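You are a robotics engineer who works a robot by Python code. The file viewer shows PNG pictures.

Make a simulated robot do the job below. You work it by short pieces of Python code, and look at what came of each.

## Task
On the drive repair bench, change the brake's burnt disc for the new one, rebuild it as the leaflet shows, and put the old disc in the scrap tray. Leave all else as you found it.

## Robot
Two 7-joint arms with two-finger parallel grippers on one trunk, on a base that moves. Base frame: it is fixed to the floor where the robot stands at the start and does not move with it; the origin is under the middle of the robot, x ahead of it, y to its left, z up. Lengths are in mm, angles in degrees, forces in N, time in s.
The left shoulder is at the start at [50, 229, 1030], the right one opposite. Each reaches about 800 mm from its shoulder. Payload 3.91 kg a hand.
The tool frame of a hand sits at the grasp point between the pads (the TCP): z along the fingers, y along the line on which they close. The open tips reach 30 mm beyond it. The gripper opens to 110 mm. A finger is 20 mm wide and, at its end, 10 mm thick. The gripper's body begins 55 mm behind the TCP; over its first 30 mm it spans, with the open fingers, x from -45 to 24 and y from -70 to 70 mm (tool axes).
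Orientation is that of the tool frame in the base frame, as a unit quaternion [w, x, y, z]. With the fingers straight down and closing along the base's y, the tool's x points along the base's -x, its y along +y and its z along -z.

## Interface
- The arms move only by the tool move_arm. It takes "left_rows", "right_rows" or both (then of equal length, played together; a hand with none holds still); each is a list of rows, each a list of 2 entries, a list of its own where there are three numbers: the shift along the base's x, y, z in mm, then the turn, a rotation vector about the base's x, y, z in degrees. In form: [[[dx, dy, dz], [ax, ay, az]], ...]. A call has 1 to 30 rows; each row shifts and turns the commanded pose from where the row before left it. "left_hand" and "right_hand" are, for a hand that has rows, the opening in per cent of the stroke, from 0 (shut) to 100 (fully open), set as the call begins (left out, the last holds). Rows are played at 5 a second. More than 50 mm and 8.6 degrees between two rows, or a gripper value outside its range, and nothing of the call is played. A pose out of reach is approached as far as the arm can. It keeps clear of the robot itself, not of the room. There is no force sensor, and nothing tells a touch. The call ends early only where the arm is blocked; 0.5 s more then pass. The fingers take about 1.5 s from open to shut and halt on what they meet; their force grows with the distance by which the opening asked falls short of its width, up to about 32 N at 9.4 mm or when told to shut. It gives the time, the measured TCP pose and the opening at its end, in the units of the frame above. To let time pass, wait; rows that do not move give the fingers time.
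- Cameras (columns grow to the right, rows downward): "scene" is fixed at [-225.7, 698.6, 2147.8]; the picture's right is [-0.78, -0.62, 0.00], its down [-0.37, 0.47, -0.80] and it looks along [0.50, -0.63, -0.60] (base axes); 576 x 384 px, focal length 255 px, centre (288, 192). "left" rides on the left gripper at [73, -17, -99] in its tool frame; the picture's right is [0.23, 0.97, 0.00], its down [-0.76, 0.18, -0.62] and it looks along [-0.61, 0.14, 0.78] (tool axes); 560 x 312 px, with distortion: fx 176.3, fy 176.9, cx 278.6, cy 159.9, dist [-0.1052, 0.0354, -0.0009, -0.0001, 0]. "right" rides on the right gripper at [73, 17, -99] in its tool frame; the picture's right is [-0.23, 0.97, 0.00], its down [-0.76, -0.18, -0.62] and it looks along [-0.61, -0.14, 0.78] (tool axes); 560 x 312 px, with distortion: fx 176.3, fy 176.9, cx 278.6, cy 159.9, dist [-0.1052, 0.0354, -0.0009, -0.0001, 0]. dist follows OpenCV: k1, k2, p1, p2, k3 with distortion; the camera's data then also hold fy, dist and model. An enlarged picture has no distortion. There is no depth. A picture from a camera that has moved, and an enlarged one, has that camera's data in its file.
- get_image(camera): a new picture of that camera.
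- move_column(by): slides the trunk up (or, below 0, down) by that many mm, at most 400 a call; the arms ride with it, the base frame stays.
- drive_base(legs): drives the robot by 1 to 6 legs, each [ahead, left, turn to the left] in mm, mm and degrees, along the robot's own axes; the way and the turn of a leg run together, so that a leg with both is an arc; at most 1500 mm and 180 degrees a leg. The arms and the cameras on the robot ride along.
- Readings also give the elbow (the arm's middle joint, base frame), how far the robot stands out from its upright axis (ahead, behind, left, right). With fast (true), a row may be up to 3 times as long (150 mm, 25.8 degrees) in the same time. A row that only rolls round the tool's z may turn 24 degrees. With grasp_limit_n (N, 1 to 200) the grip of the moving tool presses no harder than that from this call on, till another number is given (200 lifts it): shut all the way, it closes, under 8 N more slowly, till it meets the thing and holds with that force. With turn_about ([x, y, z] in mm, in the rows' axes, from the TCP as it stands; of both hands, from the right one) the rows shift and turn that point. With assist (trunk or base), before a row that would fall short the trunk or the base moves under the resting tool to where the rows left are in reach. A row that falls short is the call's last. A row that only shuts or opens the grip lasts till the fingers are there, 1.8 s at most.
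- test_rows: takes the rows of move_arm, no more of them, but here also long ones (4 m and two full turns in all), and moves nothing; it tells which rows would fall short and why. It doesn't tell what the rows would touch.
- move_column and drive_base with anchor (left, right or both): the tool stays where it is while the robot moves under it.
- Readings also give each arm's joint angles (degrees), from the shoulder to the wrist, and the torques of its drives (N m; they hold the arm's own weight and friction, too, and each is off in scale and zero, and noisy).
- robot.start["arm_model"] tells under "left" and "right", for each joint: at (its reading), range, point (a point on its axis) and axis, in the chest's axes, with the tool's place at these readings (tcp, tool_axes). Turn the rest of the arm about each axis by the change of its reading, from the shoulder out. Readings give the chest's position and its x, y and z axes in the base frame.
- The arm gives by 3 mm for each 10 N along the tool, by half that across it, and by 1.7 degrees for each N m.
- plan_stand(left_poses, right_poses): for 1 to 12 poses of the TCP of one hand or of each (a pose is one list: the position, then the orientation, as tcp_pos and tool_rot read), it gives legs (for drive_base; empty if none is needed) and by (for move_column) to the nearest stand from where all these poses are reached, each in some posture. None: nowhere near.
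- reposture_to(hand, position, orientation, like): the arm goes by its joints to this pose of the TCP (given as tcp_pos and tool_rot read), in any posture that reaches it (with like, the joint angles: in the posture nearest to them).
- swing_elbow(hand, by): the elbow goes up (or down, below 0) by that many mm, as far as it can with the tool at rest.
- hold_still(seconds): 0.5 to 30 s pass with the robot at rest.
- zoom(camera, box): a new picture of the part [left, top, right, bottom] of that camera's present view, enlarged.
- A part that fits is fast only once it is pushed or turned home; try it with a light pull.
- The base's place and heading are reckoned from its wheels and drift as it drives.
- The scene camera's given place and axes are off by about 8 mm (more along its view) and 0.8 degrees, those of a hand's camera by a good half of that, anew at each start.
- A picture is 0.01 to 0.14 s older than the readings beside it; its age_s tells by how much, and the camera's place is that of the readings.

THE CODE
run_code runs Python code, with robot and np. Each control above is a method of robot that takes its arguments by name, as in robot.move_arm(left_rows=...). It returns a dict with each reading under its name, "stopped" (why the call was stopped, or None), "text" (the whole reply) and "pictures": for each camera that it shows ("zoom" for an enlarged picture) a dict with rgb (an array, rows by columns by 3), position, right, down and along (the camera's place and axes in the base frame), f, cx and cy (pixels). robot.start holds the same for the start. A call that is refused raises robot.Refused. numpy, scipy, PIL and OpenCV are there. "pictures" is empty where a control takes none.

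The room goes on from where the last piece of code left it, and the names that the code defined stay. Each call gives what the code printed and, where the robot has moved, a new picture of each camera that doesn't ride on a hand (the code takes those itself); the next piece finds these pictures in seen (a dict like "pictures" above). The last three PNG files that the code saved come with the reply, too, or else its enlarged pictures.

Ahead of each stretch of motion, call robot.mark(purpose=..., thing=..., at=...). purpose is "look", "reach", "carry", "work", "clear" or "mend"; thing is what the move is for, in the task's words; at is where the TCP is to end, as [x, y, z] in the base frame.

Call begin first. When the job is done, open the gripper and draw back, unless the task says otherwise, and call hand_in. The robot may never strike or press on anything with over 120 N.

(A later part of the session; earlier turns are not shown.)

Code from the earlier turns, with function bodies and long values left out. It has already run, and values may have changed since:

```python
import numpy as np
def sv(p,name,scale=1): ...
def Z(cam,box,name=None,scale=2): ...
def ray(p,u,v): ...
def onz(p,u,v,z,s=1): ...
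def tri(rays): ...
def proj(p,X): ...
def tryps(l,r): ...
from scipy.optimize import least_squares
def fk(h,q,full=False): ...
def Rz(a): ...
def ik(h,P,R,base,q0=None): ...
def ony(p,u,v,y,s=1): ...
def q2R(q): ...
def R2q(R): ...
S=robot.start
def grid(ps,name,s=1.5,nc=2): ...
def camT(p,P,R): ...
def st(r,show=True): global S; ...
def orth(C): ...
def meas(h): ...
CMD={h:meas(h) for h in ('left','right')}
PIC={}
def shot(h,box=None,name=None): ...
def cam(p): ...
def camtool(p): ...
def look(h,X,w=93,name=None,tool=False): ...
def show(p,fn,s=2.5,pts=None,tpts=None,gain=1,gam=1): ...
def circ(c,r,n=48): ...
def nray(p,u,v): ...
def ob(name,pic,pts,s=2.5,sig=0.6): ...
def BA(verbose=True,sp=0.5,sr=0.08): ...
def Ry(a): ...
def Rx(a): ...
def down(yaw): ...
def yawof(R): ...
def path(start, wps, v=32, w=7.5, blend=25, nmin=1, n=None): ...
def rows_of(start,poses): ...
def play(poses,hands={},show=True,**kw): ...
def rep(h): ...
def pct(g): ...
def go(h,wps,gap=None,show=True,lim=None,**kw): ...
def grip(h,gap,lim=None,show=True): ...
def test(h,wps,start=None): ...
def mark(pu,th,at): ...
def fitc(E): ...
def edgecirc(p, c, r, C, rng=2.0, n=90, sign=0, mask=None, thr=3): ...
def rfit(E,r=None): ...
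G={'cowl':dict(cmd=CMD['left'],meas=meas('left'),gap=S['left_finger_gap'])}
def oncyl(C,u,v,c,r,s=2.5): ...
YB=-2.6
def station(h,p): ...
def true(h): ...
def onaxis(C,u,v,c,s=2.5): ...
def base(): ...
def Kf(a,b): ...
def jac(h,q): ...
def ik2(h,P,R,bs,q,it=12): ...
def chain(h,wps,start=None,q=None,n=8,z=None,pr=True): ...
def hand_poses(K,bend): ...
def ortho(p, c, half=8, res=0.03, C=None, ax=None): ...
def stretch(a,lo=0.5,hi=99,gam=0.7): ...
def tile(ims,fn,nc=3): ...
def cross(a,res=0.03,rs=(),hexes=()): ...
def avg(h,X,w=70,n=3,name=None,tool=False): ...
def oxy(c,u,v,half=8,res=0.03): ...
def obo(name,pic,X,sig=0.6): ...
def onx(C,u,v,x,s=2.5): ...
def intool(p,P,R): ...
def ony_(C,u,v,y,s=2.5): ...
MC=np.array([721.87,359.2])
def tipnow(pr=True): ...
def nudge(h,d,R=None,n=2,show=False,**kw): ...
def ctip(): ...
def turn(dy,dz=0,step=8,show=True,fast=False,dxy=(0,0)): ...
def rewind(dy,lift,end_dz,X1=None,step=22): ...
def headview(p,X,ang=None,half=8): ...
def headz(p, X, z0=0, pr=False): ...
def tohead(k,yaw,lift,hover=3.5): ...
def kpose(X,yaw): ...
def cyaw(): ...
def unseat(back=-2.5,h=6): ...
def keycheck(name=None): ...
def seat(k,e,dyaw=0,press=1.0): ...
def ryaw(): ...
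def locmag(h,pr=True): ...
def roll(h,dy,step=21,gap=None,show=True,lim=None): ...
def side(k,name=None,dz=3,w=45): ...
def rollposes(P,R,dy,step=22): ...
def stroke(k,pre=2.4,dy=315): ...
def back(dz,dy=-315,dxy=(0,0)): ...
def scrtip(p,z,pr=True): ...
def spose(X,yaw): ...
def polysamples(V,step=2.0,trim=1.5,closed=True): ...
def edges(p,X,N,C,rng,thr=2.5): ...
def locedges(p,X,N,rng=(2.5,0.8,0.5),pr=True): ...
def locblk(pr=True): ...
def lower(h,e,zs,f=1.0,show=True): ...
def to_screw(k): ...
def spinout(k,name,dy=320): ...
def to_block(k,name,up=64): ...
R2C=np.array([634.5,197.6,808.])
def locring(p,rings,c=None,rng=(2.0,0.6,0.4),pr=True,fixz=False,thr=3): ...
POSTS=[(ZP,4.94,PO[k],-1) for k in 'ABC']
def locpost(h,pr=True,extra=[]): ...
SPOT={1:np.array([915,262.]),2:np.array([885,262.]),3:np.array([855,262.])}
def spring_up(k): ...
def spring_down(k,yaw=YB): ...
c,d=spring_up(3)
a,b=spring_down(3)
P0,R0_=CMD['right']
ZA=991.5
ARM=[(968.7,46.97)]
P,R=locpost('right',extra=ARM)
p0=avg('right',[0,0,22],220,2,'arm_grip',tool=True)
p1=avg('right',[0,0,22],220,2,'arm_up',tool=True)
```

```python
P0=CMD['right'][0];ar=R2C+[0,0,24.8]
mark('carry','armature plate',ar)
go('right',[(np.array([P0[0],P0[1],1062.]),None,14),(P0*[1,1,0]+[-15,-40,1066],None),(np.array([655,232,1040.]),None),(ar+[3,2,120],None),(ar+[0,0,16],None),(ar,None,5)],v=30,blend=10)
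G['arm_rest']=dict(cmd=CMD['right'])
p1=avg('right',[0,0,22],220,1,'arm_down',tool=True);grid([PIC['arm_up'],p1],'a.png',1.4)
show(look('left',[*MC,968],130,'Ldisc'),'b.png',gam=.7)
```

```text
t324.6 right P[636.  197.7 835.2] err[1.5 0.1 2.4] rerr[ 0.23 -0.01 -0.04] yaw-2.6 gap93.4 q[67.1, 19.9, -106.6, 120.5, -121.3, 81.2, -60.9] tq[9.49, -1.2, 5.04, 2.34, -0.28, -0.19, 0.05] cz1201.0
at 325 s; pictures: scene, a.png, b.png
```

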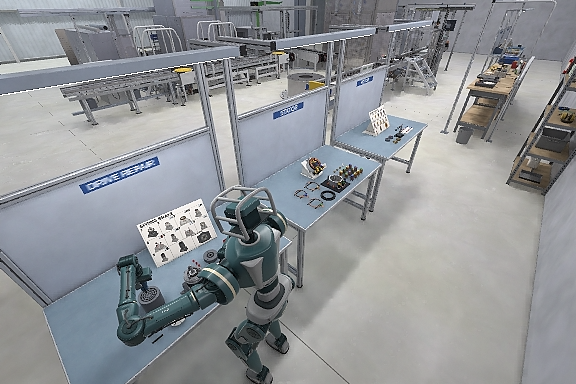

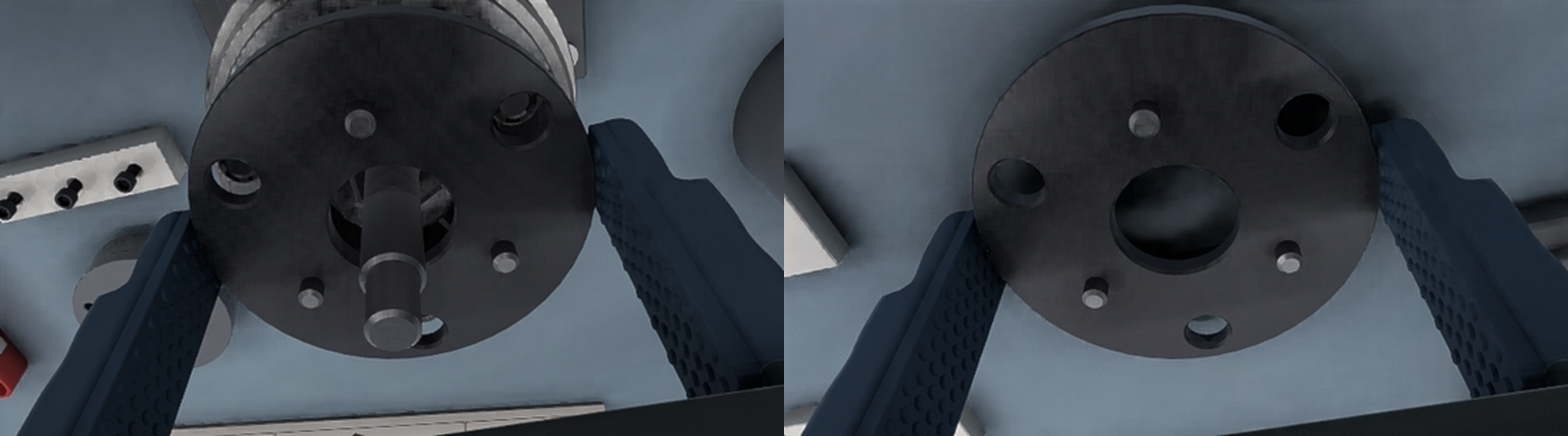

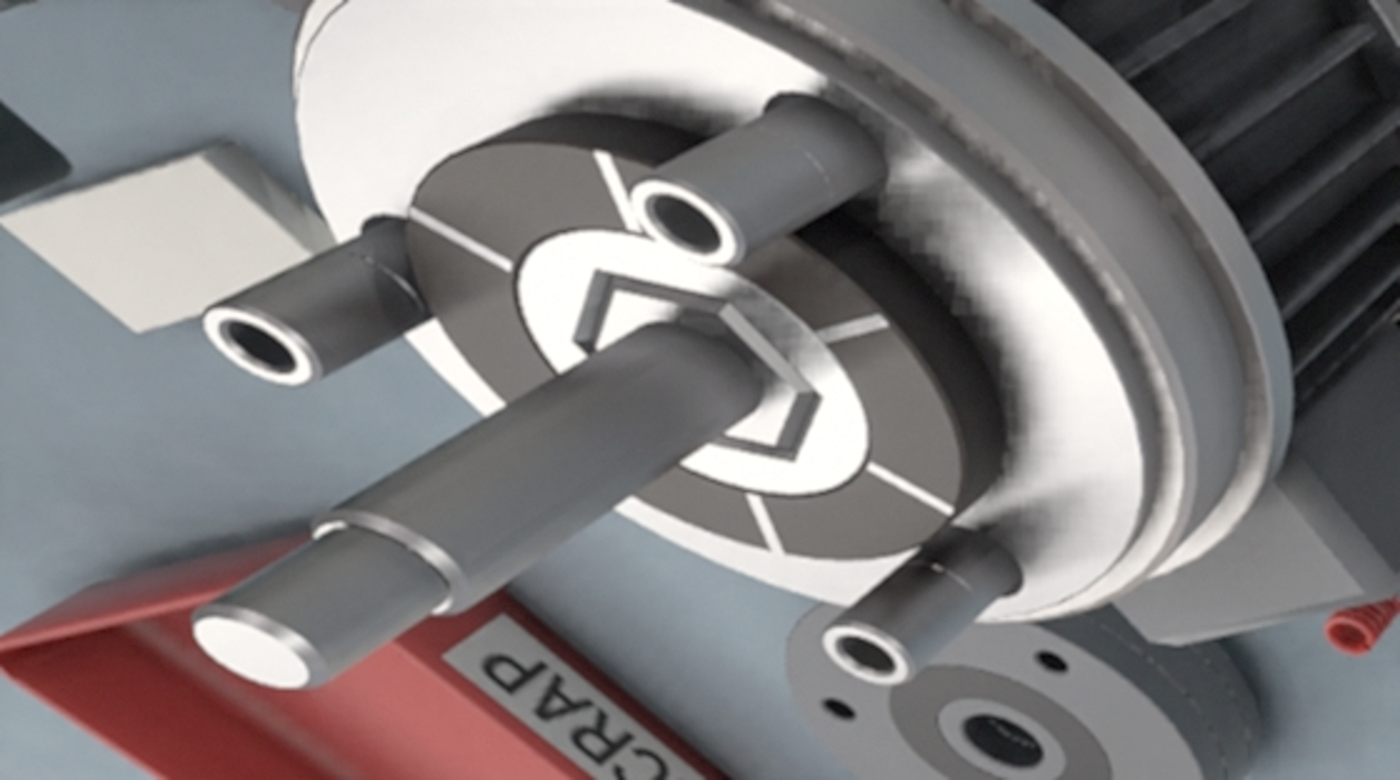

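```python
C=cam(PIC['R_tray'])
for u,v in [(430,130),(945,125),(985,720),(555,720)]: print(onz(C,u,v,827,2.5))
P0,R0_=CMD['right']
mark('clear','armature plate',P0+[0,0,60])
play({'right':[(P0+[0,0,.5],R0_),(P0+[0,0,1],R0_),(P0+[0,0,8],R0_),(P0+[0,0,25],R0_)]},{'right':pct(107)},show=False)
avg('right',R2C+[0,0,5],220,2,'arm_left')
ZD=987.3
mark('reach','burnt disc',[*MC,ZD])
go('right',[(P0+[5,5,110],None),(np.array([670,260,1050.]),None),(np.array([*MC,1068.])+[-6,-10,0],None),(np.array([*MC,1045.]),None,20),(np.array([*MC,1020.]),None,14)],gap=72,v=36,blend=12)
locpost('left');P,R=locpost('right');print(P-[*MC,ZD])
show(avg('right',[*MC,962],150,3,'Rdisc'),'a.png',gam=.7);show(PIC['arm_left'],'b.png',1.5,gam=.7)
```

```text
[756.66 -59.53 827.  ]
[761.75  47.76 827.  ]
[889.32  37.95 827.  ]
[883.16 -69.67 827.  ]
t329.2 right P[ 722.   358.8 1021.2] err[ 0.13 -0.4   1.2 ] rerr[ 0.23 -0.01 -0.04] yaw-2.6 gap72.6 q[87.3, -4.6, -85.6, 87.0, -93.0, 94.3, -75.8] tq[13.22, -0.29, 6.45, 0.25, -0.1, -0.03, 0.14] cz1200.9
loc left true-cmd [ 1.01 -0.33 -1.48] true-read [ 0.22 -0.24 -0.27] n 84 med 0.053
loc right true-cmd [-0.53 -0.43  1.39] true-read [ 0.08 -0.03 -0.34] n 42 med 0.03
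[-0.53 -0.43 34.09]
at 329 s; pictures: scene, a.png, b.png
```

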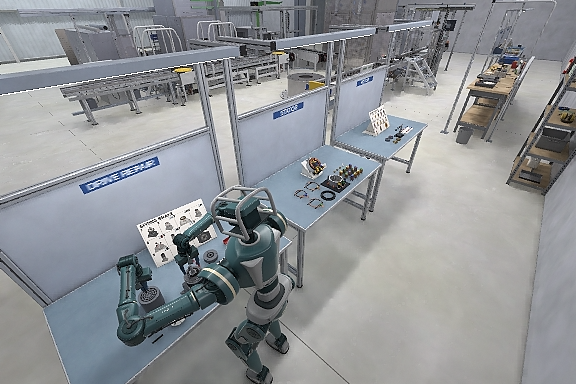

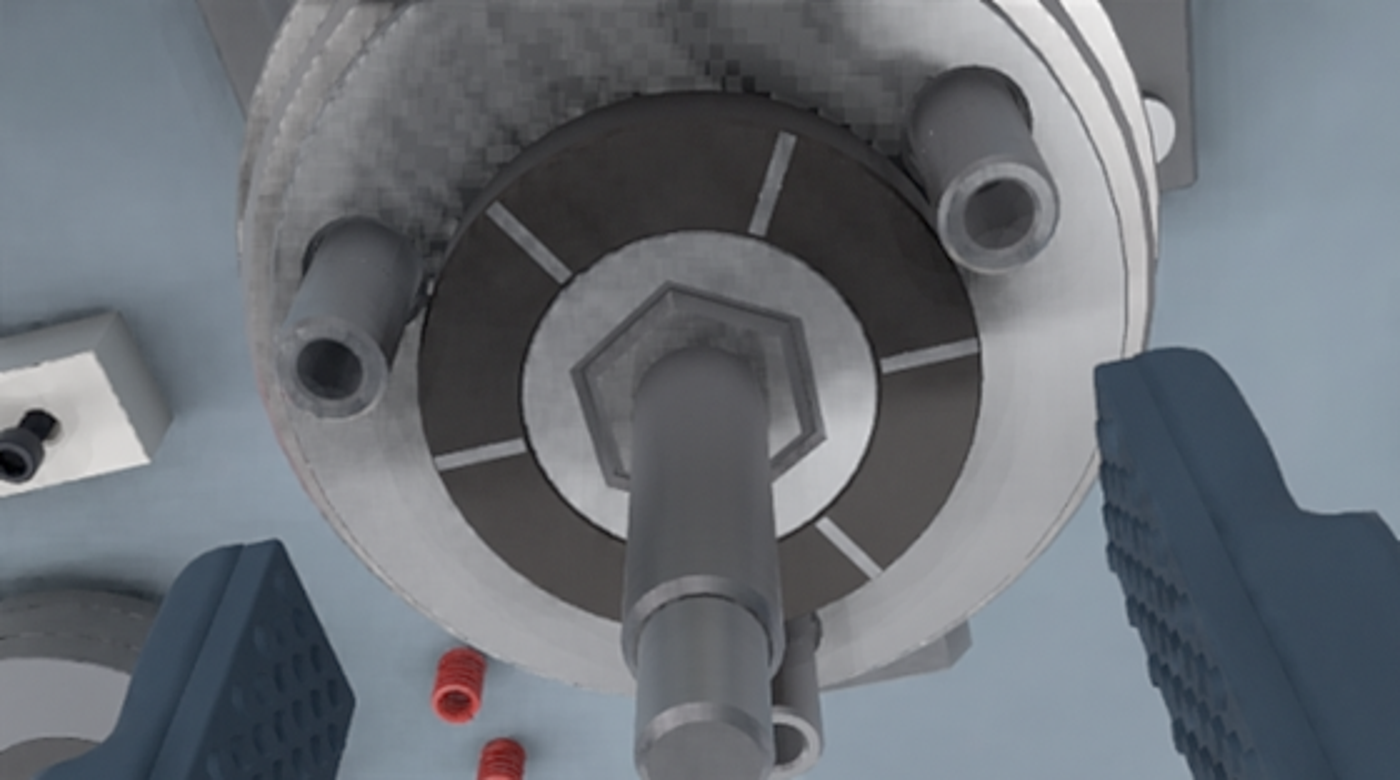

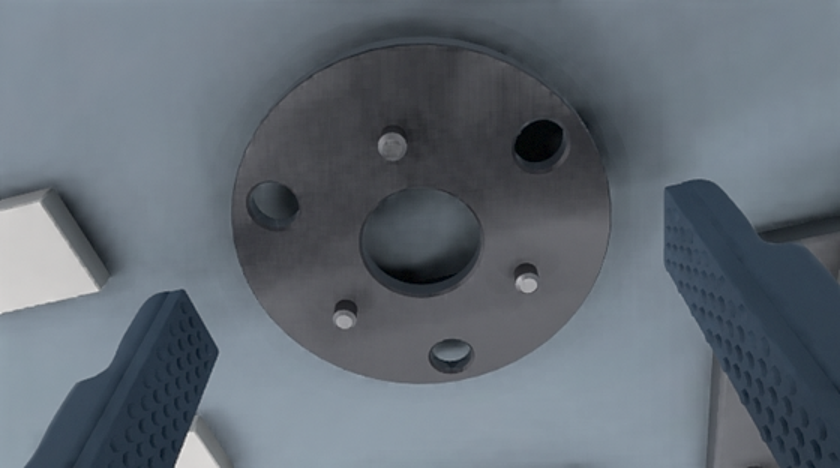

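```python
pl_=PIC['Ldisc'];locring(pl_,POSTS,rng=(1.4,.6,.4));pr_=PIC['Rdisc']
for z in (963.5,964,964.5):
  for p in (pl_,pr_):
    x=rfit(edgecirc(p,[*MC,z],18.7,cam(p),1.2,sign=-1,n=120));y=rfit(edgecirc(p,[*MC,z],29.7,cam(p),1.0,n=120));print(z,p['h'],x[0]-MC,x[1:],y[0]-MC,y[1:])
for z in (955.5,956,956.5):
    y=rfit(edgecirc(pl_,[*MC,z],46.8,cam(pl_),1.0,n=120));print(z,y[0]-MC,y[1:])
tile([cross(stretch(ortho(p,[*MC,964],20,0.05)),0.05,rs=[18.7],hexes=[(22,-2.6)]) for p in (pr_,pl_)],'a.png',2)
```

```text
loc left true-cmd [ 1.   -0.74 -1.88] true-read [ 0.21 -0.65 -0.67] n 107 med 0.065
963.5 left [-0.11  0.66] (np.float64(18.622412343398558), np.float64(0.026726898853908665), 97) [-0.15  0.45] (np.float64(29.505185776223634), np.float64(0.09333778128639025), 91)
963.5 right [-0.29  0.05] (np.float64(18.672962954813332), np.float64(0.028964897622213215), 103) [-0.38  0.13] (np.float64(29.821479800270513), np.float64(0.03012896144875299), 93)
964 left [-0.19  1.23] (np.float64(18.569427343144515), np.float64(0.036404943722004646), 75) [-0.2   0.86] (np.float64(29.541876460479617), np.float64(0.07096577122988457), 72)
964 right [-0.55  0.13] (np.float64(18.612161932805186), np.float64(0.03368871010907526), 103) [-0.62  0.2 ] (np.float64(29.7226570654907), np.float64(0.028362558450760744), 94)
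964.5 left [-0.28  1.78] (np.float64(18.52215475980453), np.float64(0.04140678091631855), 55) [-0.22  1.16] (np.float64(29.56612713155261), np.float64(0.14180266911492545), 62)
964.5 right [-0.8   0.19] (np.float64(18.54986276479476), np.float64(0.03183447550345164), 103) [-0.85  0.26] (np.float64(29.634939857547554), np.float64(0.029207330741297), 92)
955.5 [-0.17  0.92] (np.float64(46.763263457507286), np.float64(0.12253505429659839), 40)
956 [0.11 0.04] (np.float64(46.83404965336688), np.float64(0.35854799817509075), 39)
956.5 [-0.13  0.64] (np.float64(46.819676793444195), np.float64(0.3068935971657183), 39)
at 329 s; pictures: a.png
```

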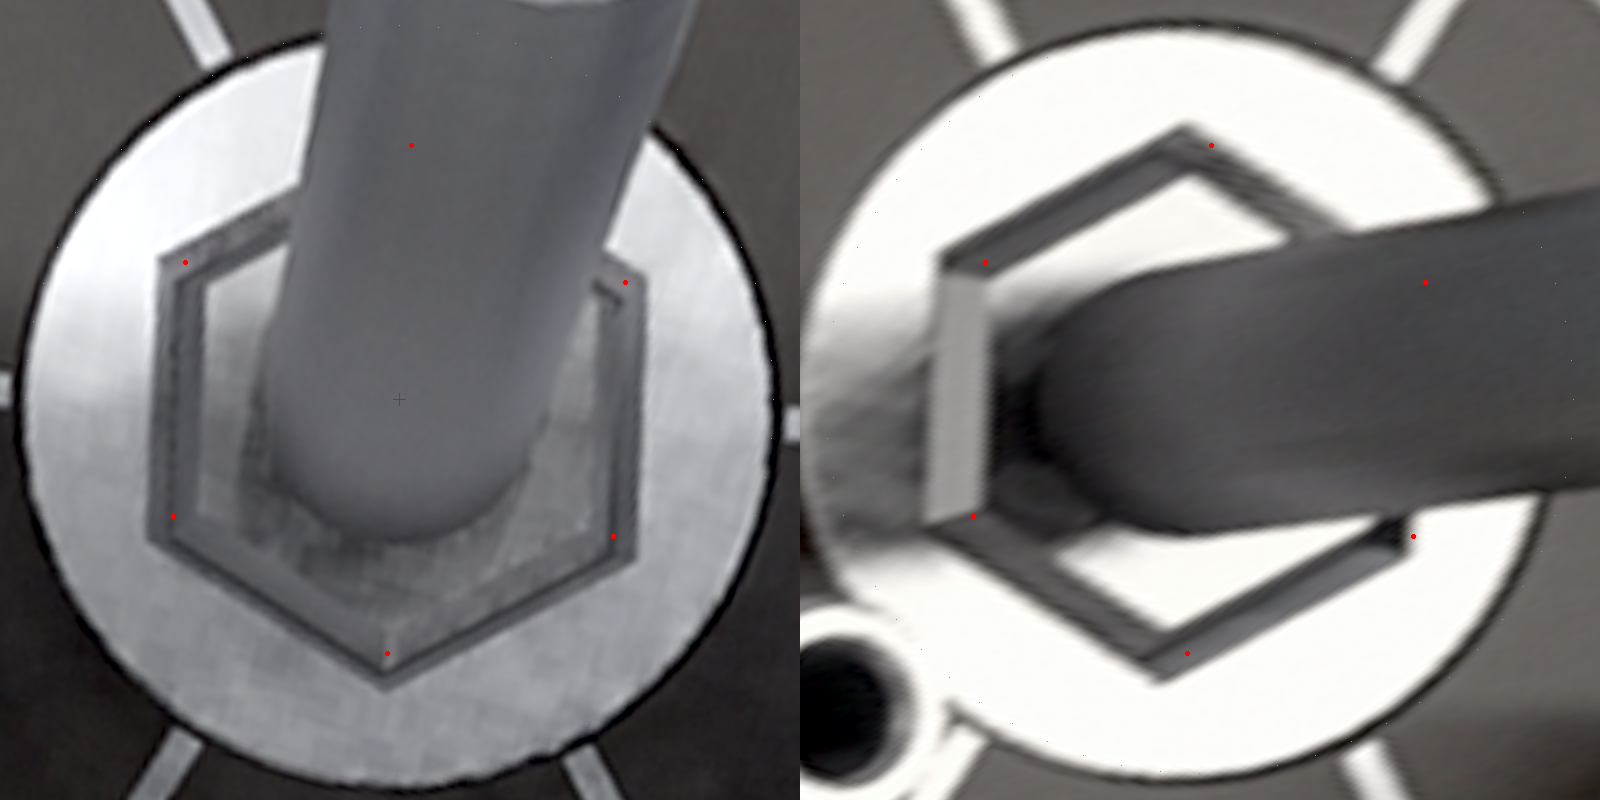

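```python
ZD=986.7
DISC=[(962.9,18.73,MC,-1),(962.9,29.93,MC,0)]
def locdisc(pr=True):
    p=look('right',[*MC,963],170,'disc');return locring(p,DISC,pr=pr)
P,R=locdisc();print(P-[*MC,ZD])
nudge('right',(np.array([*MC,ZD])-P)*[.6,.6,1]+[0,0,.3],n=5)
P,R=locdisc();print(P-[*MC,ZD])
p0=look('right',[0,0,22],200,tool=True)
grip('right',0)
P,R=locdisc();print(P-[*MC,ZD]);G['disc']=dict(cmd=CMD['right'],true=(P.copy(),R.copy()))
p1=avg('right',[0,0,22],200,2,'disc_grip',tool=True)
mark('work','burnt disc',CMD['right'][0]+[0,0,14])
go('right',[(CMD['right'][0]+[0,0,14],None)],v=3)
p2=avg('right',[0,0,22],200,2,'disc_up',tool=True);grid([p0,p1,p2,look('left',[*MC,968],130,'Ldisc2')],'a.png',1.4)
```

```text
loc right true-cmd [-0.46 -0.42  1.54] true-read [ 0.14 -0.02 -0.19] n 195 med 0.046
[-0.46 -0.42 34.84]
loc right true-cmd [ 0.25 -0.75  1.12] true-read [-0.15  0.21  0.77] n 192 med 0.075
[ 0.53 -0.5  -0.11]
t331.7 right P[723.2 359.1 985.7] err[ 1.05 -0.35  0.24] rerr[ 0.23  0.11 -0.04] yaw-2.6 gap58.5 q[84.2, -4.5, -88.8, 86.6, -95.8, 91.1, -76.2] tq[13.17, -1.61, 6.37, 0.18, -0.09, 0.01, 0.08] cz1200.9
loc right true-cmd [ 0.56 -0.43  1.09] true-read [0.16 0.52 0.74] n 171 med 0.073
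[ 0.84 -0.18 -0.14]
t333.9 right P[724.  358.5 999. ] err[ 1.85 -0.95 -0.46] rerr[ 0.12  0.11 -0.04] yaw-2.6 gap13.9 q[85.6, -4.5, -87.5, 86.9, -94.5, 92.5, -76.0] tq[13.38, -1.59, 5.93, -0.25, 0.09, 0.34, 0.05] cz1200.9
at 334 s; pictures: scene, a.png
```

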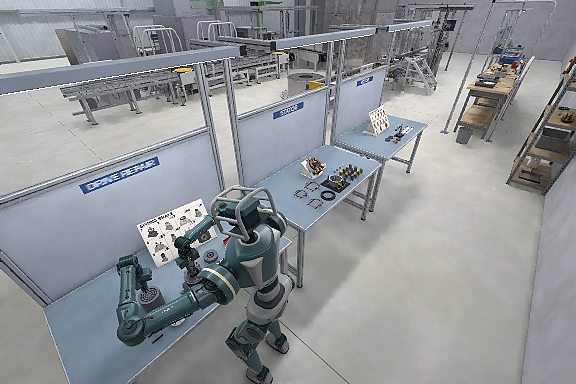

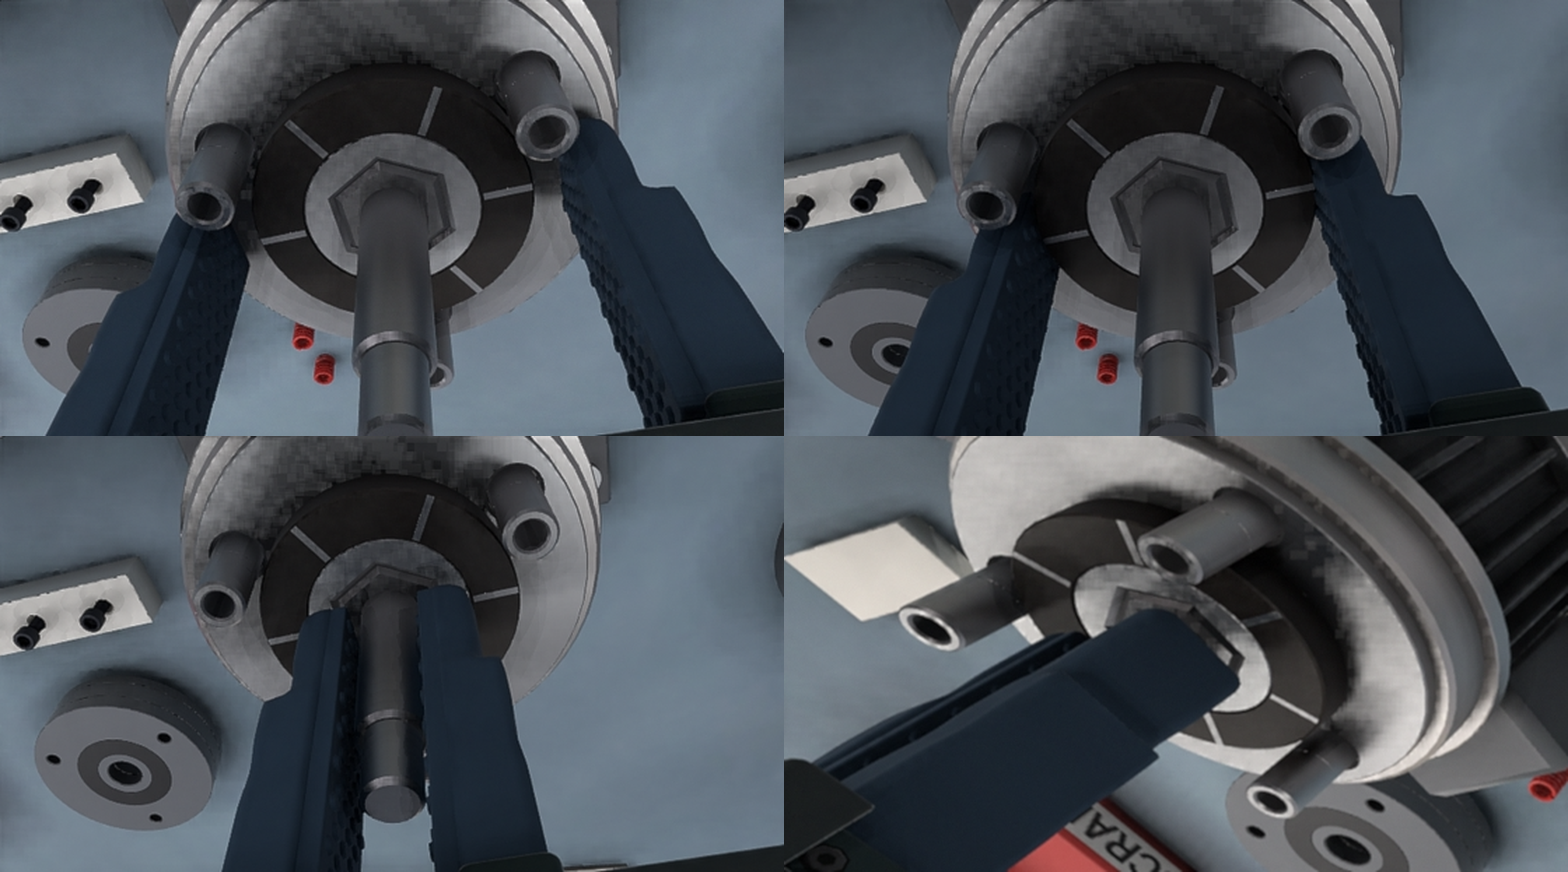

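```python
mark('mend','burnt disc',[*MC,985.5])
grip('right',72,show=False)
P,R=locdisc();print(P-[*MC,ZD]);P2,_=locpost('left')
pl_=PIC['post'];x=rfit(edgecirc(pl_,[*MC,962.9],18.7,cam(pl_),1.2,sign=-1,n=120));print('disc from left',x[0]-MC,x[1:])
C=cam(PIC['Ldisc'])
print('disc bottom',[oncyl(C,u,v,MC,29.9) for u,v in [(1003,420),(985,350),(930,278)]])
print('disc top',[oncyl(C,u,v,MC,29.9) for u,v in [(961,455),(935,372),(870,290)]])
show(avg('left',[MC[0]+15,MC[1]+25,958],50,3),'a.png',gam=.6)
```

```text
loc right true-cmd [ 0.46 -0.63  1.88] true-read [0.17 0.27 0.36] n 188 med 0.071
[ 0.74 -0.38 14.64]
loc left true-cmd [ 0.94 -0.32 -1.2 ] true-read [ 0.14 -0.23  0.02] n 90 med 0.055
disc from left [ 0.18 -0.2 ] (np.float64(18.969666199599303), np.float64(0.04247488011239753), 49)
disc bottom [array([741.13, 382.07, 954.84]), array([732.34, 387.21, 953.63]), array([722.13, 389.1 , 953.81])]
disc top [array([741.29, 381.93, 963.52]), array([730.93, 387.7 , 962.27]), array([719.74, 389.02, 961.79])]
at 335 s; pictures: scene, a.png
```

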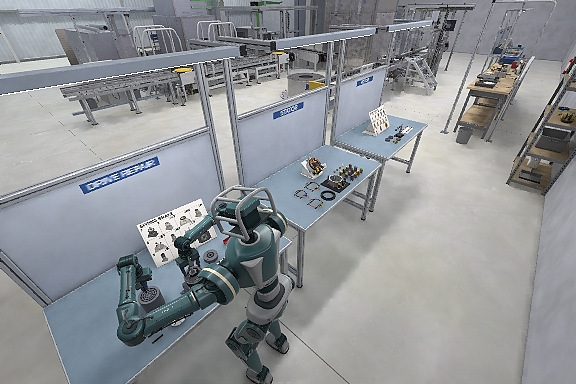

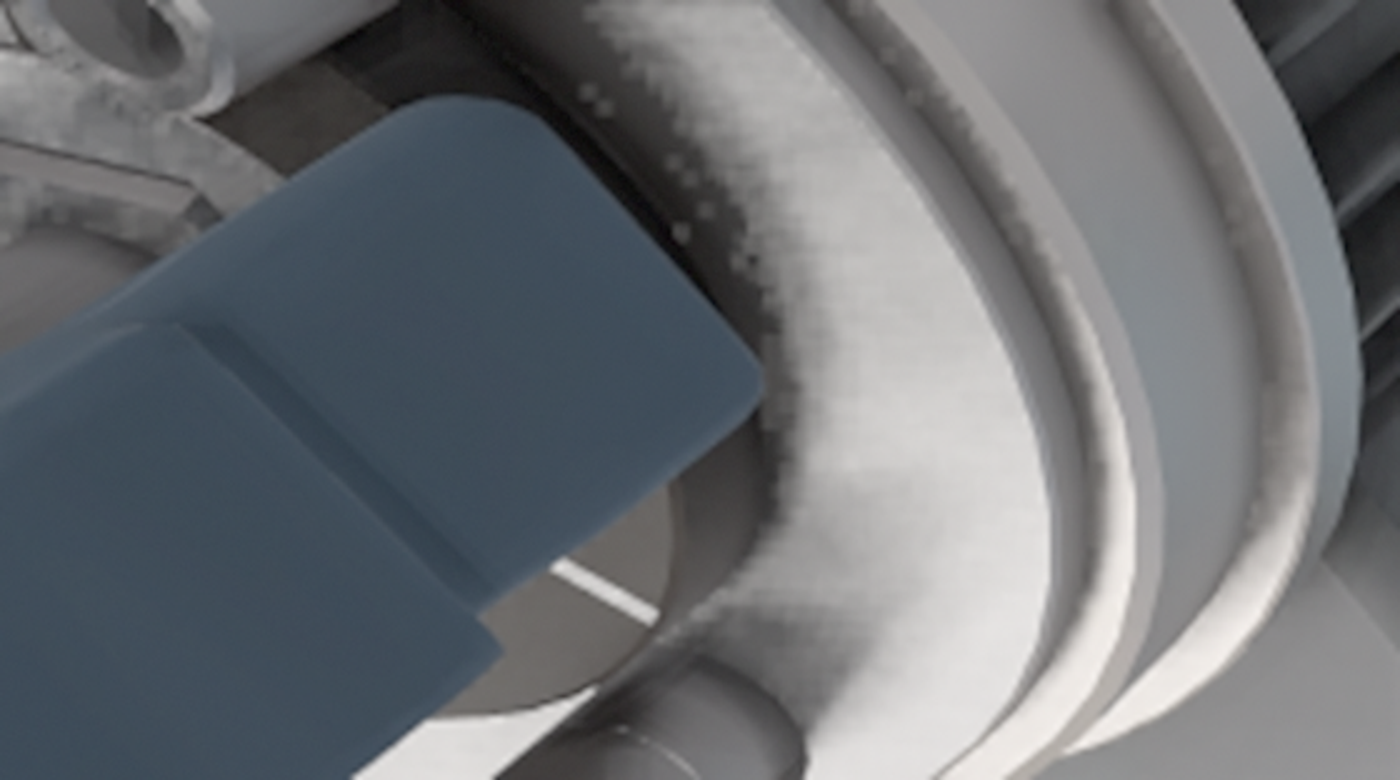

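```python
ZD=985.2
nudge('right',(np.array([*MC,ZD])-P)*[.9,.7,1]+[0,0,.3],n=3)
P,R=locdisc();print(P-[*MC,ZD])
grip('right',0)
def discstate():
    # hand height from the posts, disc height from its rings in the same picture
    p=look('right',[*MC,963],170,'disc');Pd,R=locring(p,DISC,pr=False,rng=(2.5,.8,.4));Pd=Pd.copy()
    print('hand rel disc',Pd-[*MC,ZD],'read',np.array(S['right_tcp_pos'])-[*MC,ZD],'cmd',CMD['right'][0]-[*MC,ZD],'gap',S['right_finger_gap'],'tq',S['right_joint torques']);return Pd
Pd0=discstate()
for i in range(3):
    nudge('right',[0,0,1.5],n=2);Pd=discstate()
    if abs(Pd[2]-Pd0[2])>0.8: break
grid([PIC['disc'],look('left',[*MC,962],100,'Ldisc3')],'a.png',1.4)
```

```text
loc right true-cmd [-0.15 -0.83  1.98] true-read [ 0.95  0.09 -0.32] n 186 med 0.083
[-0.54 -0.32  0.41]
t337.1 right P[721.1 359.2 985.9] err[-0.38 -0.51  2.28] rerr[-0.11  0.12 -0.15] yaw-2.7 gap58.6 q[84.2, -4.7, -89.0, 86.6, -95.7, 91.2, -76.0] tq[13.28, -1.6, 6.3, 0.09, -0.09, -0.01, 0.08] cz1200.9
hand rel disc [-0.63  0.03  0.2 ] read [-0.77  0.    0.7 ] cmd [-0.39  0.51 -1.58] gap 58.6 tq [13.28, -1.6, 6.3, 0.09, -0.09, -0.01, 0.08]
hand rel disc [-0.63  0.01  0.22] read [-0.77 -0.6   1.1 ] cmd [-0.39  0.51 -0.08] gap 58.6 tq [13.49, -1.77, 6.8, 0.21, -0.04, 0.08, 0.12]
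hand rel disc [-0.62  0.03  0.21] read [ 0.43 -0.2   2.3 ] cmd [-0.39  0.51  1.42] gap 58.6 tq [13.24, -1.99, 6.65, 0.17, -0.01, 0.03, 0.07]
hand rel disc [-0.66  0.08  0.23] read [-0.77 -0.1   5.  ] cmd [-0.39  0.51  2.92] gap 58.6 tq [13.85, -1.29, 6.79, 0.37, -0.01, -0.07, 0.03]
at 339 s; pictures: scene, a.png
```

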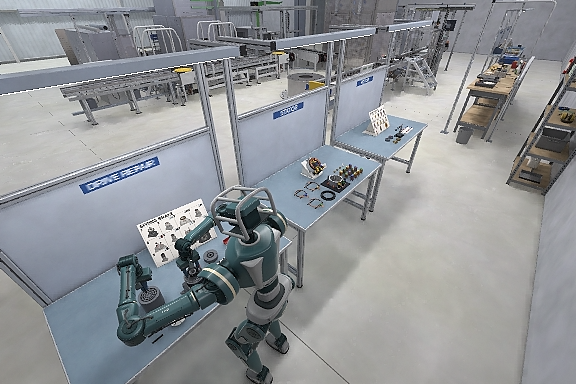

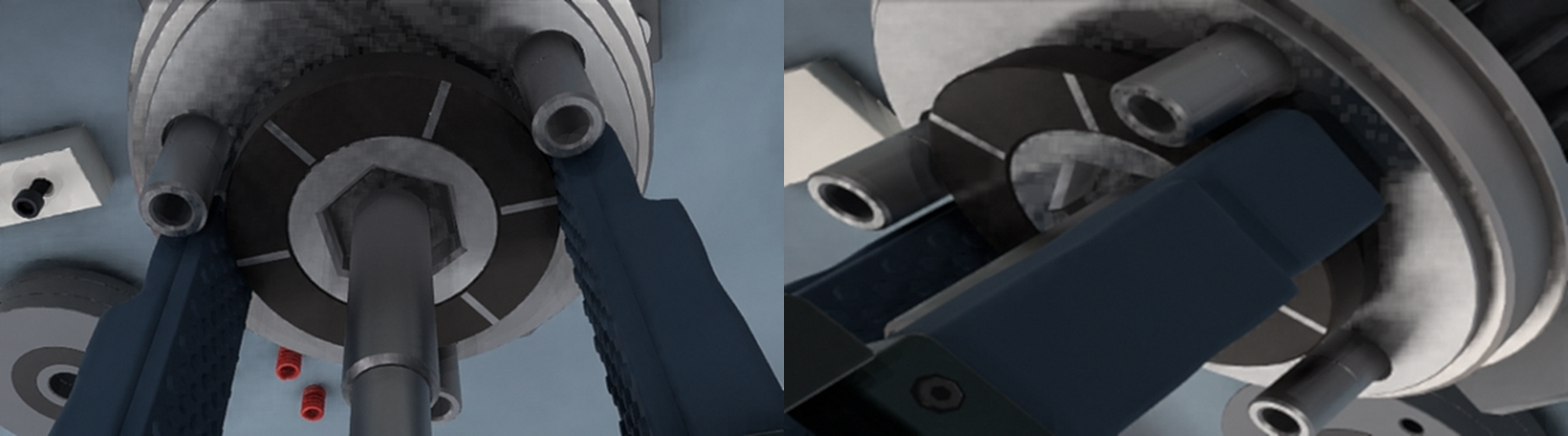

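```python
G['disc']=dict(z=985.4)
go('right',[(CMD['right'][0]+[0.2,0,7],None)],v=2)
def inhand(rings,zt,w=170,name='inh',pr=True):
    # centre of concentric rings in the tool frame; rings: (dz below top, r, sign)
    p=look('right',[0,0,zt],w,name,tool=True);C=camtool(p);o=C['position'];c=np.array([0,0,zt],float)
    for rg in (2.5,0.7,0.4):
        D=[]
        for dz,r,sg in rings:
            E=edgecirc(p,c+[0,0,dz],r,C,rg,n=120,sign=sg)
            if len(E): D.append(np.c_[E-o,np.full(len(E),dz),np.full(len(E),r)])
        D=np.vstack(D)
        def f(x):
            X=o+D[:,:3]*((x[2]+D[:,3]-o[2])/D[:,2])[:,None];return np.r_[np.linalg.norm(X[:,:2]-x[:2],axis=1)-D[:,4],0.03*(x[2]-zt)]
        so=least_squares(f,c,loss='cauchy',f_scale=0.08 if rg<1 else 0.3);c=so.x
    if pr: print('in hand',c,len(D),round(np.median(np.abs(so.fun)),3))
    return c
DR=[(0,18.73,-1),(0,29.93,0)]
c=inhand(DR,22.5)
grid([PIC['inh'],look('left',[*MC,962],100,'Ldisc3')],'a.png',1.4)
```

```text
t340.5 right P[720.9 358.4 996.9] err[-0.78 -1.31  1.78] rerr[-0.11  0.12 -0.15] yaw-2.7 gap58.6 q[85.3, -4.7, -88.0, 86.6, -94.6, 92.2, -76.0] tq[13.44, -1.6, 6.59, -0.09, -0.05, 0.1, 0.14] cz1200.9
in hand [-0.6   0.11 22.38] 175 0.068
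at 341 s; pictures: scene, a.png
```

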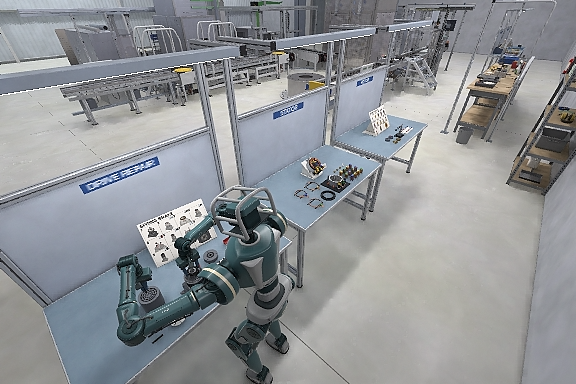

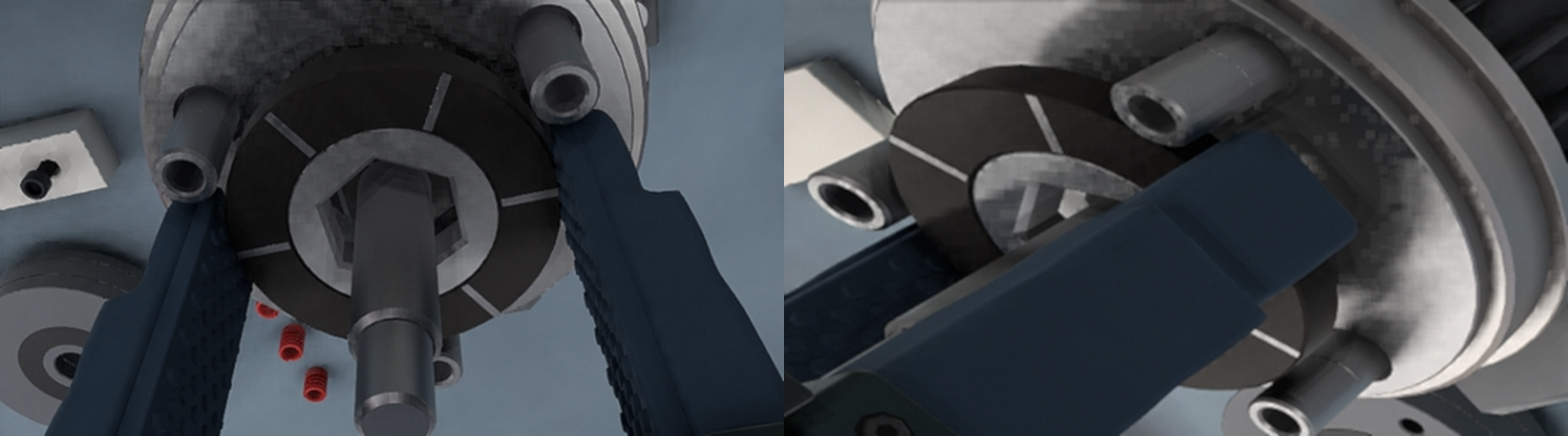

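```python
a=robot.get_image(camera='scene')['pictures']['scene']
b=shot('left');c=shot('right')
grid([b,c],'a.png',1.6,2)
p=Z('scene',[130,40,330,173],'b.png',2)
```

```text
at 341 s; pictures: a.png, b.png
```

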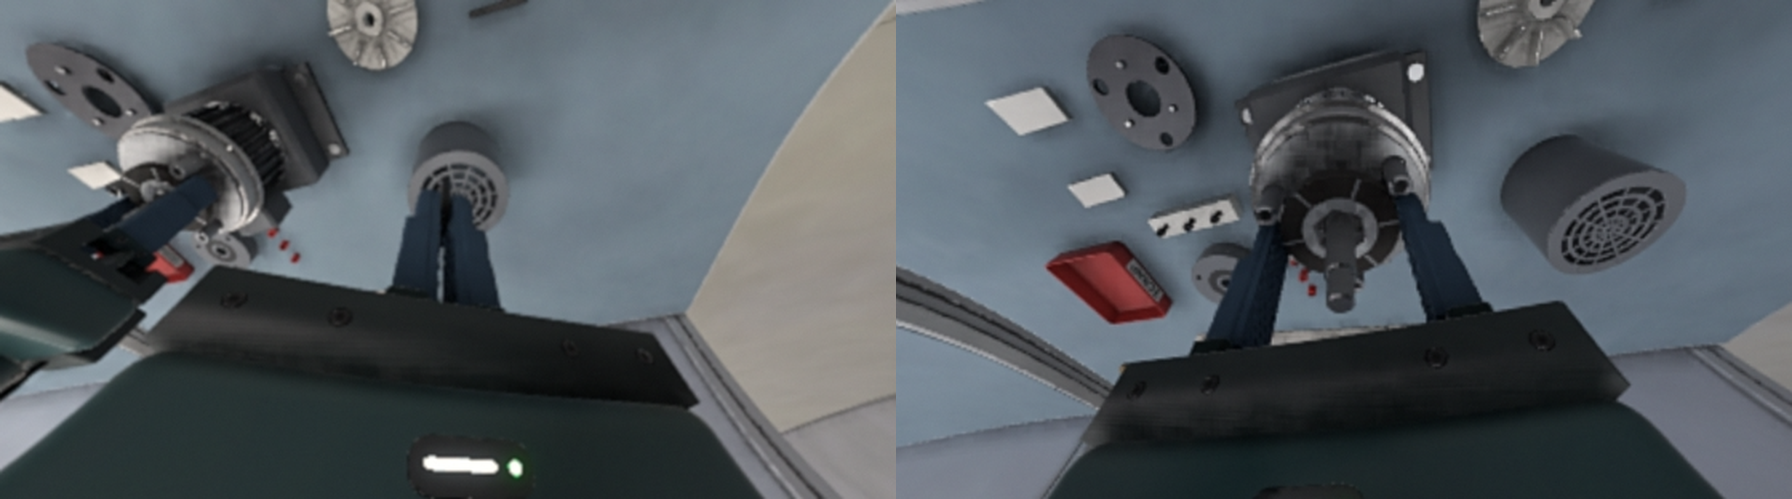

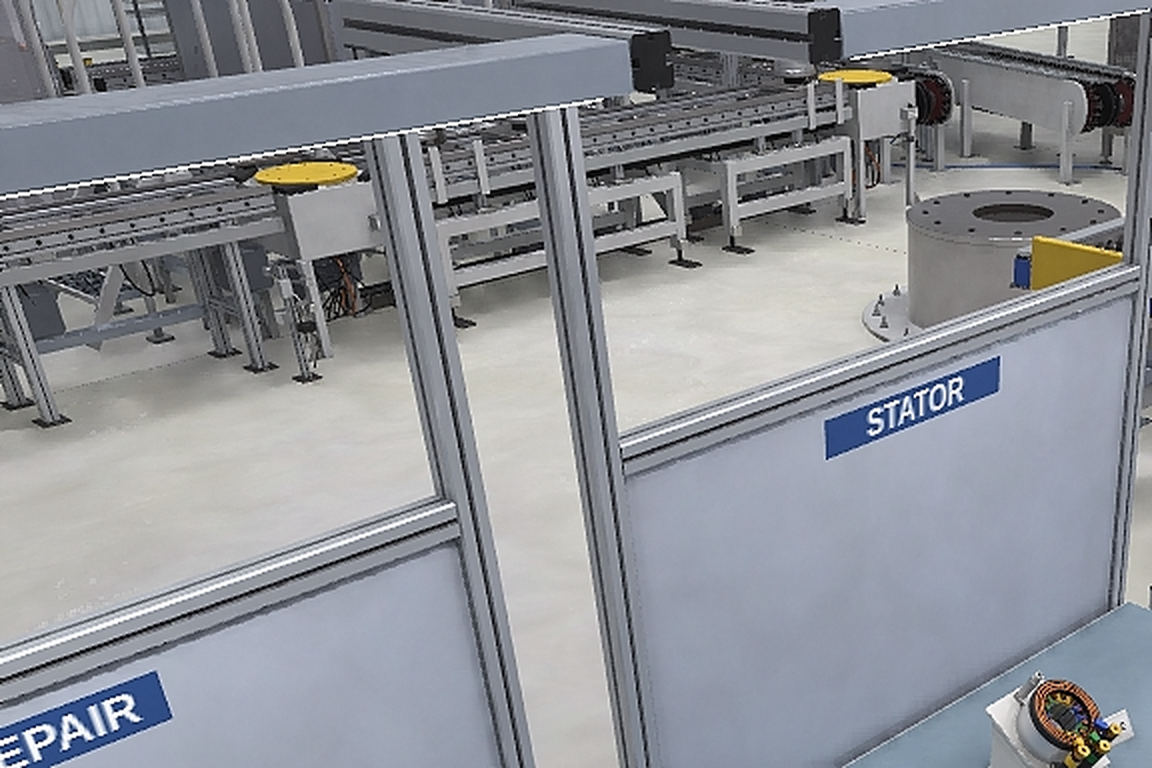

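```python
a=robot.get_image(camera='scene')['pictures']['scene']
uv=proj(a,np.array([[935,-90,802],[1048,-193,810],[721,359,1000],[822,-11,827]]))
print(uv)
u,v=uv[0]
p=Z('scene',[u-54,v-36,u+54,v+36],'b.png',2)
p=Z('scene',[u-140,v-60,u+70,v+80],'a.png',2)
print(CMD['right'][0],true('right')[0])
```

```text
[[231.57 229.18]
 [231.76 214.64]
 [189.84 267.4 ]
 [233.36 240.33]]
[721.68 359.71 995.12] [720.59 359.42 996.92]
at 341 s; pictures: b.png, a.png
```

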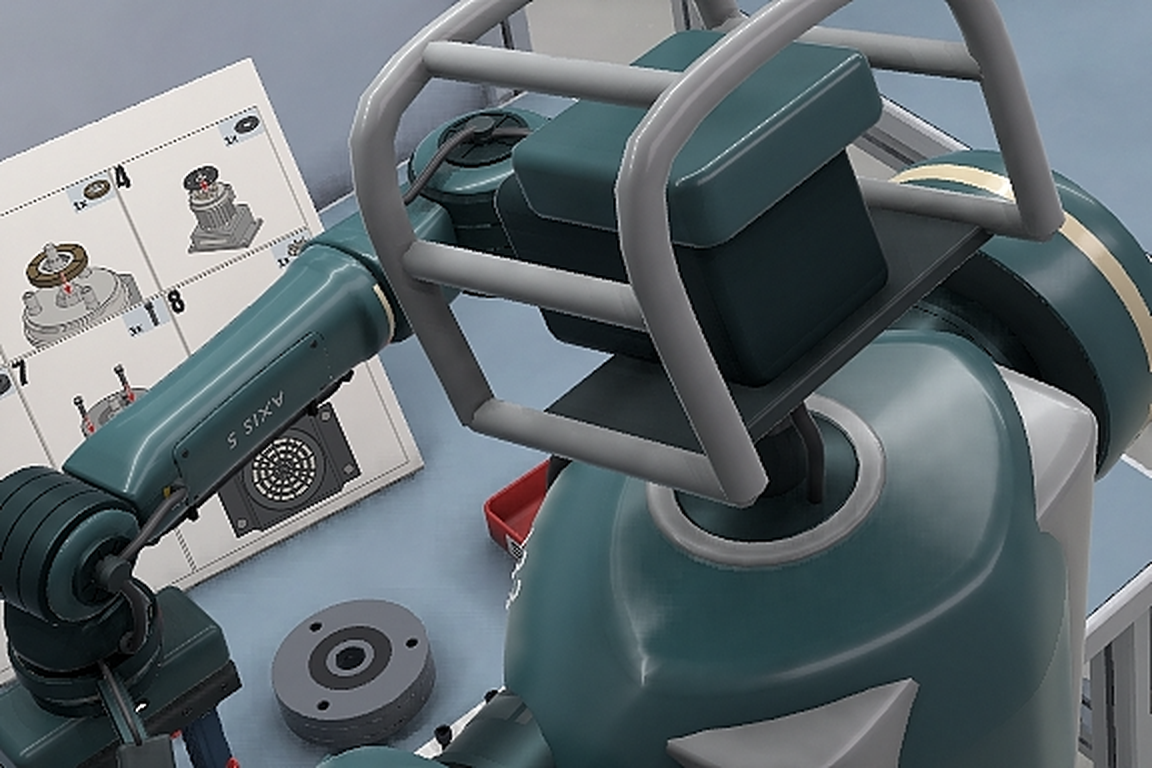

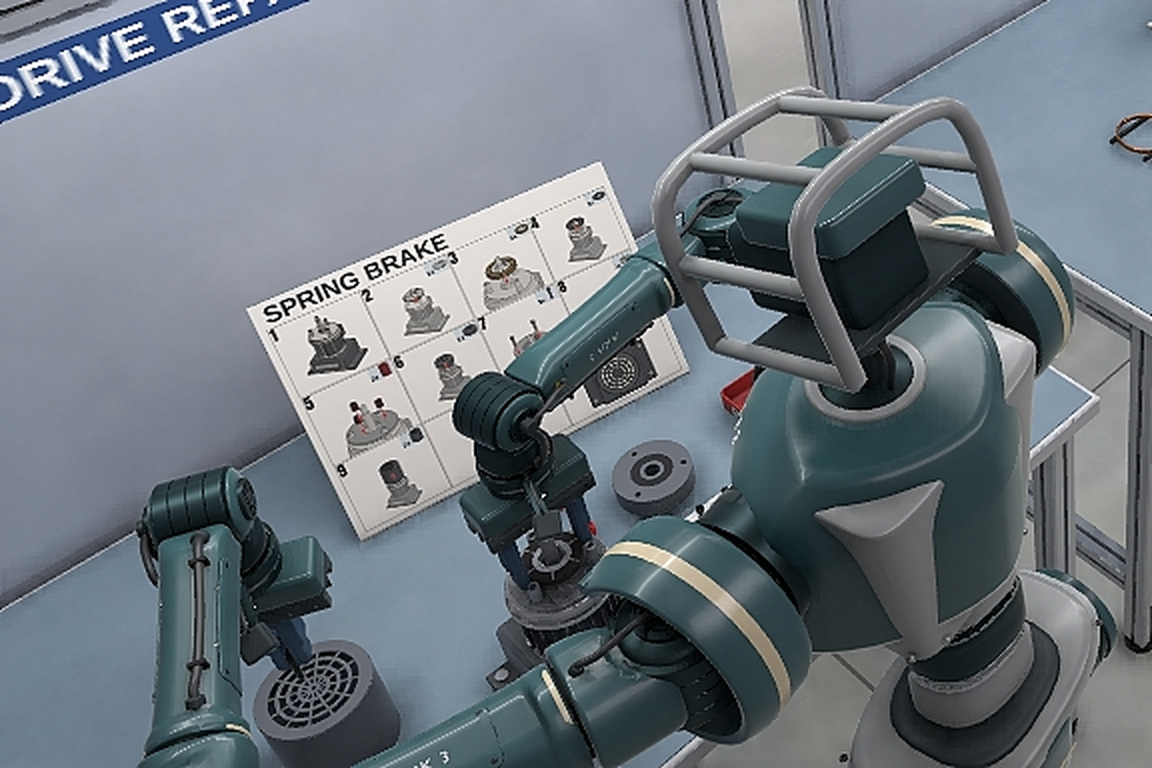

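```python
P0=CMD['right'][0].copy()
wp=[(P0+[0,0,70],down(YB)),([880,40,1040],down(YB)),([935,-90,965],down(YB))]
q,_,_=chain('right',wp)
for z in (1110,1100,1090,1080):
    print(z)
    chain('right',[([935,-90,832.5],down(YB)),([960,-110,875],down(YB)),([1048,-193,870],down(-20)),([1048,-193,832],down(-20))],start=(np.array([935,-90,965+z-1201.]),down(YB)),q=q,z=z)
print([k for k in PIC])
```

```text
[ 99.  -5. -89.  86. -81.  91. -76.] err 0.0 margin 18 elbow [ 759.38   61.48 1247.42]
[  97.   49.  -94.  101.  -85.   90. -115.] err 0.0 margin 25 elbow [ 721.92 -215.78 1226.55]
[  90.   59.  -98.   87.  -90.   82. -139.] err 0.0 margin 26 elbow [ 688.55 -257.1  1196.96]
1110
[  85.   58.  -99.   85.  -91.   77. -140.] err 0.0 margin 32 elbow [ 691.99 -252.89 1092.02]
[  89.   57.  -97.   78.  -89.   82. -146.] err 0.0 margin 26 elbow [ 696.4  -248.93 1105.45]
[  86.   39.  -95.   28.  -85.   84. -161.] err 0.0 margin 11 elbow [ 749.87 -168.28 1090.51]
[  81.   36.  -92.   22.  -86.   81. -164.] err 0.0 margin 8 elbow [ 753.48 -154.84 1069.18]
1100
[  86.   58.  -99.   85.  -91.   78. -140.] err 0.0 margin 32 elbow [ 691.04 -254.13 1085.48]
[  90.   57.  -97.   78.  -88.   83. -146.] err 0.0 margin 26 elbow [ 695.82 -249.6  1098.84]
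[  87.   39.  -95.   29.  -85.   85. -161.] err 0.0 margin 11 elbow [ 749.23 -170.28 1085.38]
[  82.   37.  -92.   24.  -86.   82. -163.] err 0.0 margin 9 elbow [ 752.2  -159.6  1064.55]
1090
[  87.   58.  -98.   86.  -91.   79. -140.] err 0.0 margin 32 elbow [ 690.17 -255.23 1078.88]
[  91.   57.  -97.   79.  -88.   85. -146.] err 0.0 margin 26 elbow [ 695.33 -250.12 1092.2 ]
[  88.   39.  -95.   29.  -86.   86. -160.] err 0.0 margin 12 elbow [ 748.72 -171.78 1080.16]
[  83.   38.  -92.   26.  -87.   83. -162.] err 0.0 margin 10 elbow [ 751.15 -163.38 1059.75]
1080
[  88.   58.  -98.   86.  -90.   80. -139.] err 0.0 margin 33 elbow [ 689.37 -256.18 1072.23]
[  92.   57.  -96.   79.  -88.   86. -146.] err 0.0 margin 26 elbow [ 694.93 -250.49 1085.54]
[  89.   40.  -95.   30.  -86.   87. -160.] err 0.0 margin 12 elbow [ 748.34 -172.84 1074.85]
[  85.   38.  -92.   27.  -87.   84. -161.] err 0.0 margin 11 elbow [ 750.28 -166.42 1054.81]
['L1a', 'R1a', 'R1b', 'L1b', 'R1c', 'L1c', 'L2', 'L2a', 'L2k', 'L2h', 'L2b', 'L2r', 'R2a', 'L3', 'L3a', 'L3b', 'cowl_grip', 'cowl_up', 'cowl_down', 'R3', 'L4', 'L4f', 'L4h', 'L4b', 'L4r', 'fan_pre', 'fan_grip', 'fan_up', 'fan_down', 'R4', 'tmp', 'tmp2', 'R_nd', 'R_tray', 'fan_rel', 'fan_left', 'Rk1', 'Rk1f', 'Rk1a', 'Rk1b', 'Rk1c', 'Rk1d', 'Rk1e', 'key_pre', 'key_grip', 'key_up', 'key_up2', 'key_ho', 'L5', 'L5f', 'L5A', 'L5B', 'L5C', 'L5h', 'L5b', 'Lho', 'ho_pre', 'ho_pre2', 'ho_grip', 'ho_rel', 'ho_r', 'keyside', 'keytip', 'LA1', 'RA1', 'mag', 'LA2', 'LA3', 'LA4', 'RA0', 'LA5', 'RA2', 'LA6', 'LA7', 'RA3', 'LB1', 'keytip2', 'RB1', 'LA8', 'RA4', 'RB2', 'LB2', 'LB3', 'LC1', 'LC3', 'LW1', 'scrA', 'scrAr', 'blk', 'Lmag', 'blk3', 'Rmag0', 'mag_grip', 'mag_grip_ref', 'mag_up', 'Lmag2', 'mag_down', 'Larm', 'mag_left', 'Rarm', 'Rarm2', 'Larm2', 'spr1',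 'spr2', 'spr3', 'hub0', 'post', 'sp1_grip', 'sp1_up', 'spot1', 'spot2', 'spot3', 'Rarm3', 'arm_grip', 'arm_up', 'Larm4', 'arm_down', 'Ldisc', 'arm_left', 'Rdisc', 'disc', 'disc_grip', 'disc_up', 'Ldisc2', 'Ldisc3', 'inh']
at 341 s; pictures: none, as the robot has not moved
```

```python
P0=CMD['right'][0].copy()
mark('carry','burnt disc',[935,-90,832.5])
ps=[(P0+[0,0,z],down(YB)) for z in (3,8,14,24,38,54)]
ps+=path(ps[-1],[(P0+[0,0,78],down(YB),24),([880,40,1040],down(YB),40),([935,-90,965],down(YB),36)],blend=14)
r=play({'right':ps})
a=shot('right',name='R_nd2');b=shot('left')
grid([a,b],'a.png',1.6,2)
p=look('right',[1048,-193,810],80,'R_nd3');show(p,'b.png',2)
```

```text
t345.4 right P[935.8 -92.2 965.7] err[ 0.8 -2.2  0.7] rerr[-0.11  0.12 -0.15] yaw-2.7 gap58.6 q[77.9, 58.6, -81.0, 86.0, -96.1, 88.3, -140.2] tq[12.7, 1.48, 6.23, 0.68, -0.23, -0.11, 0.17] cz1200.9
at 345 s; pictures: scene, a.png, b.png
```

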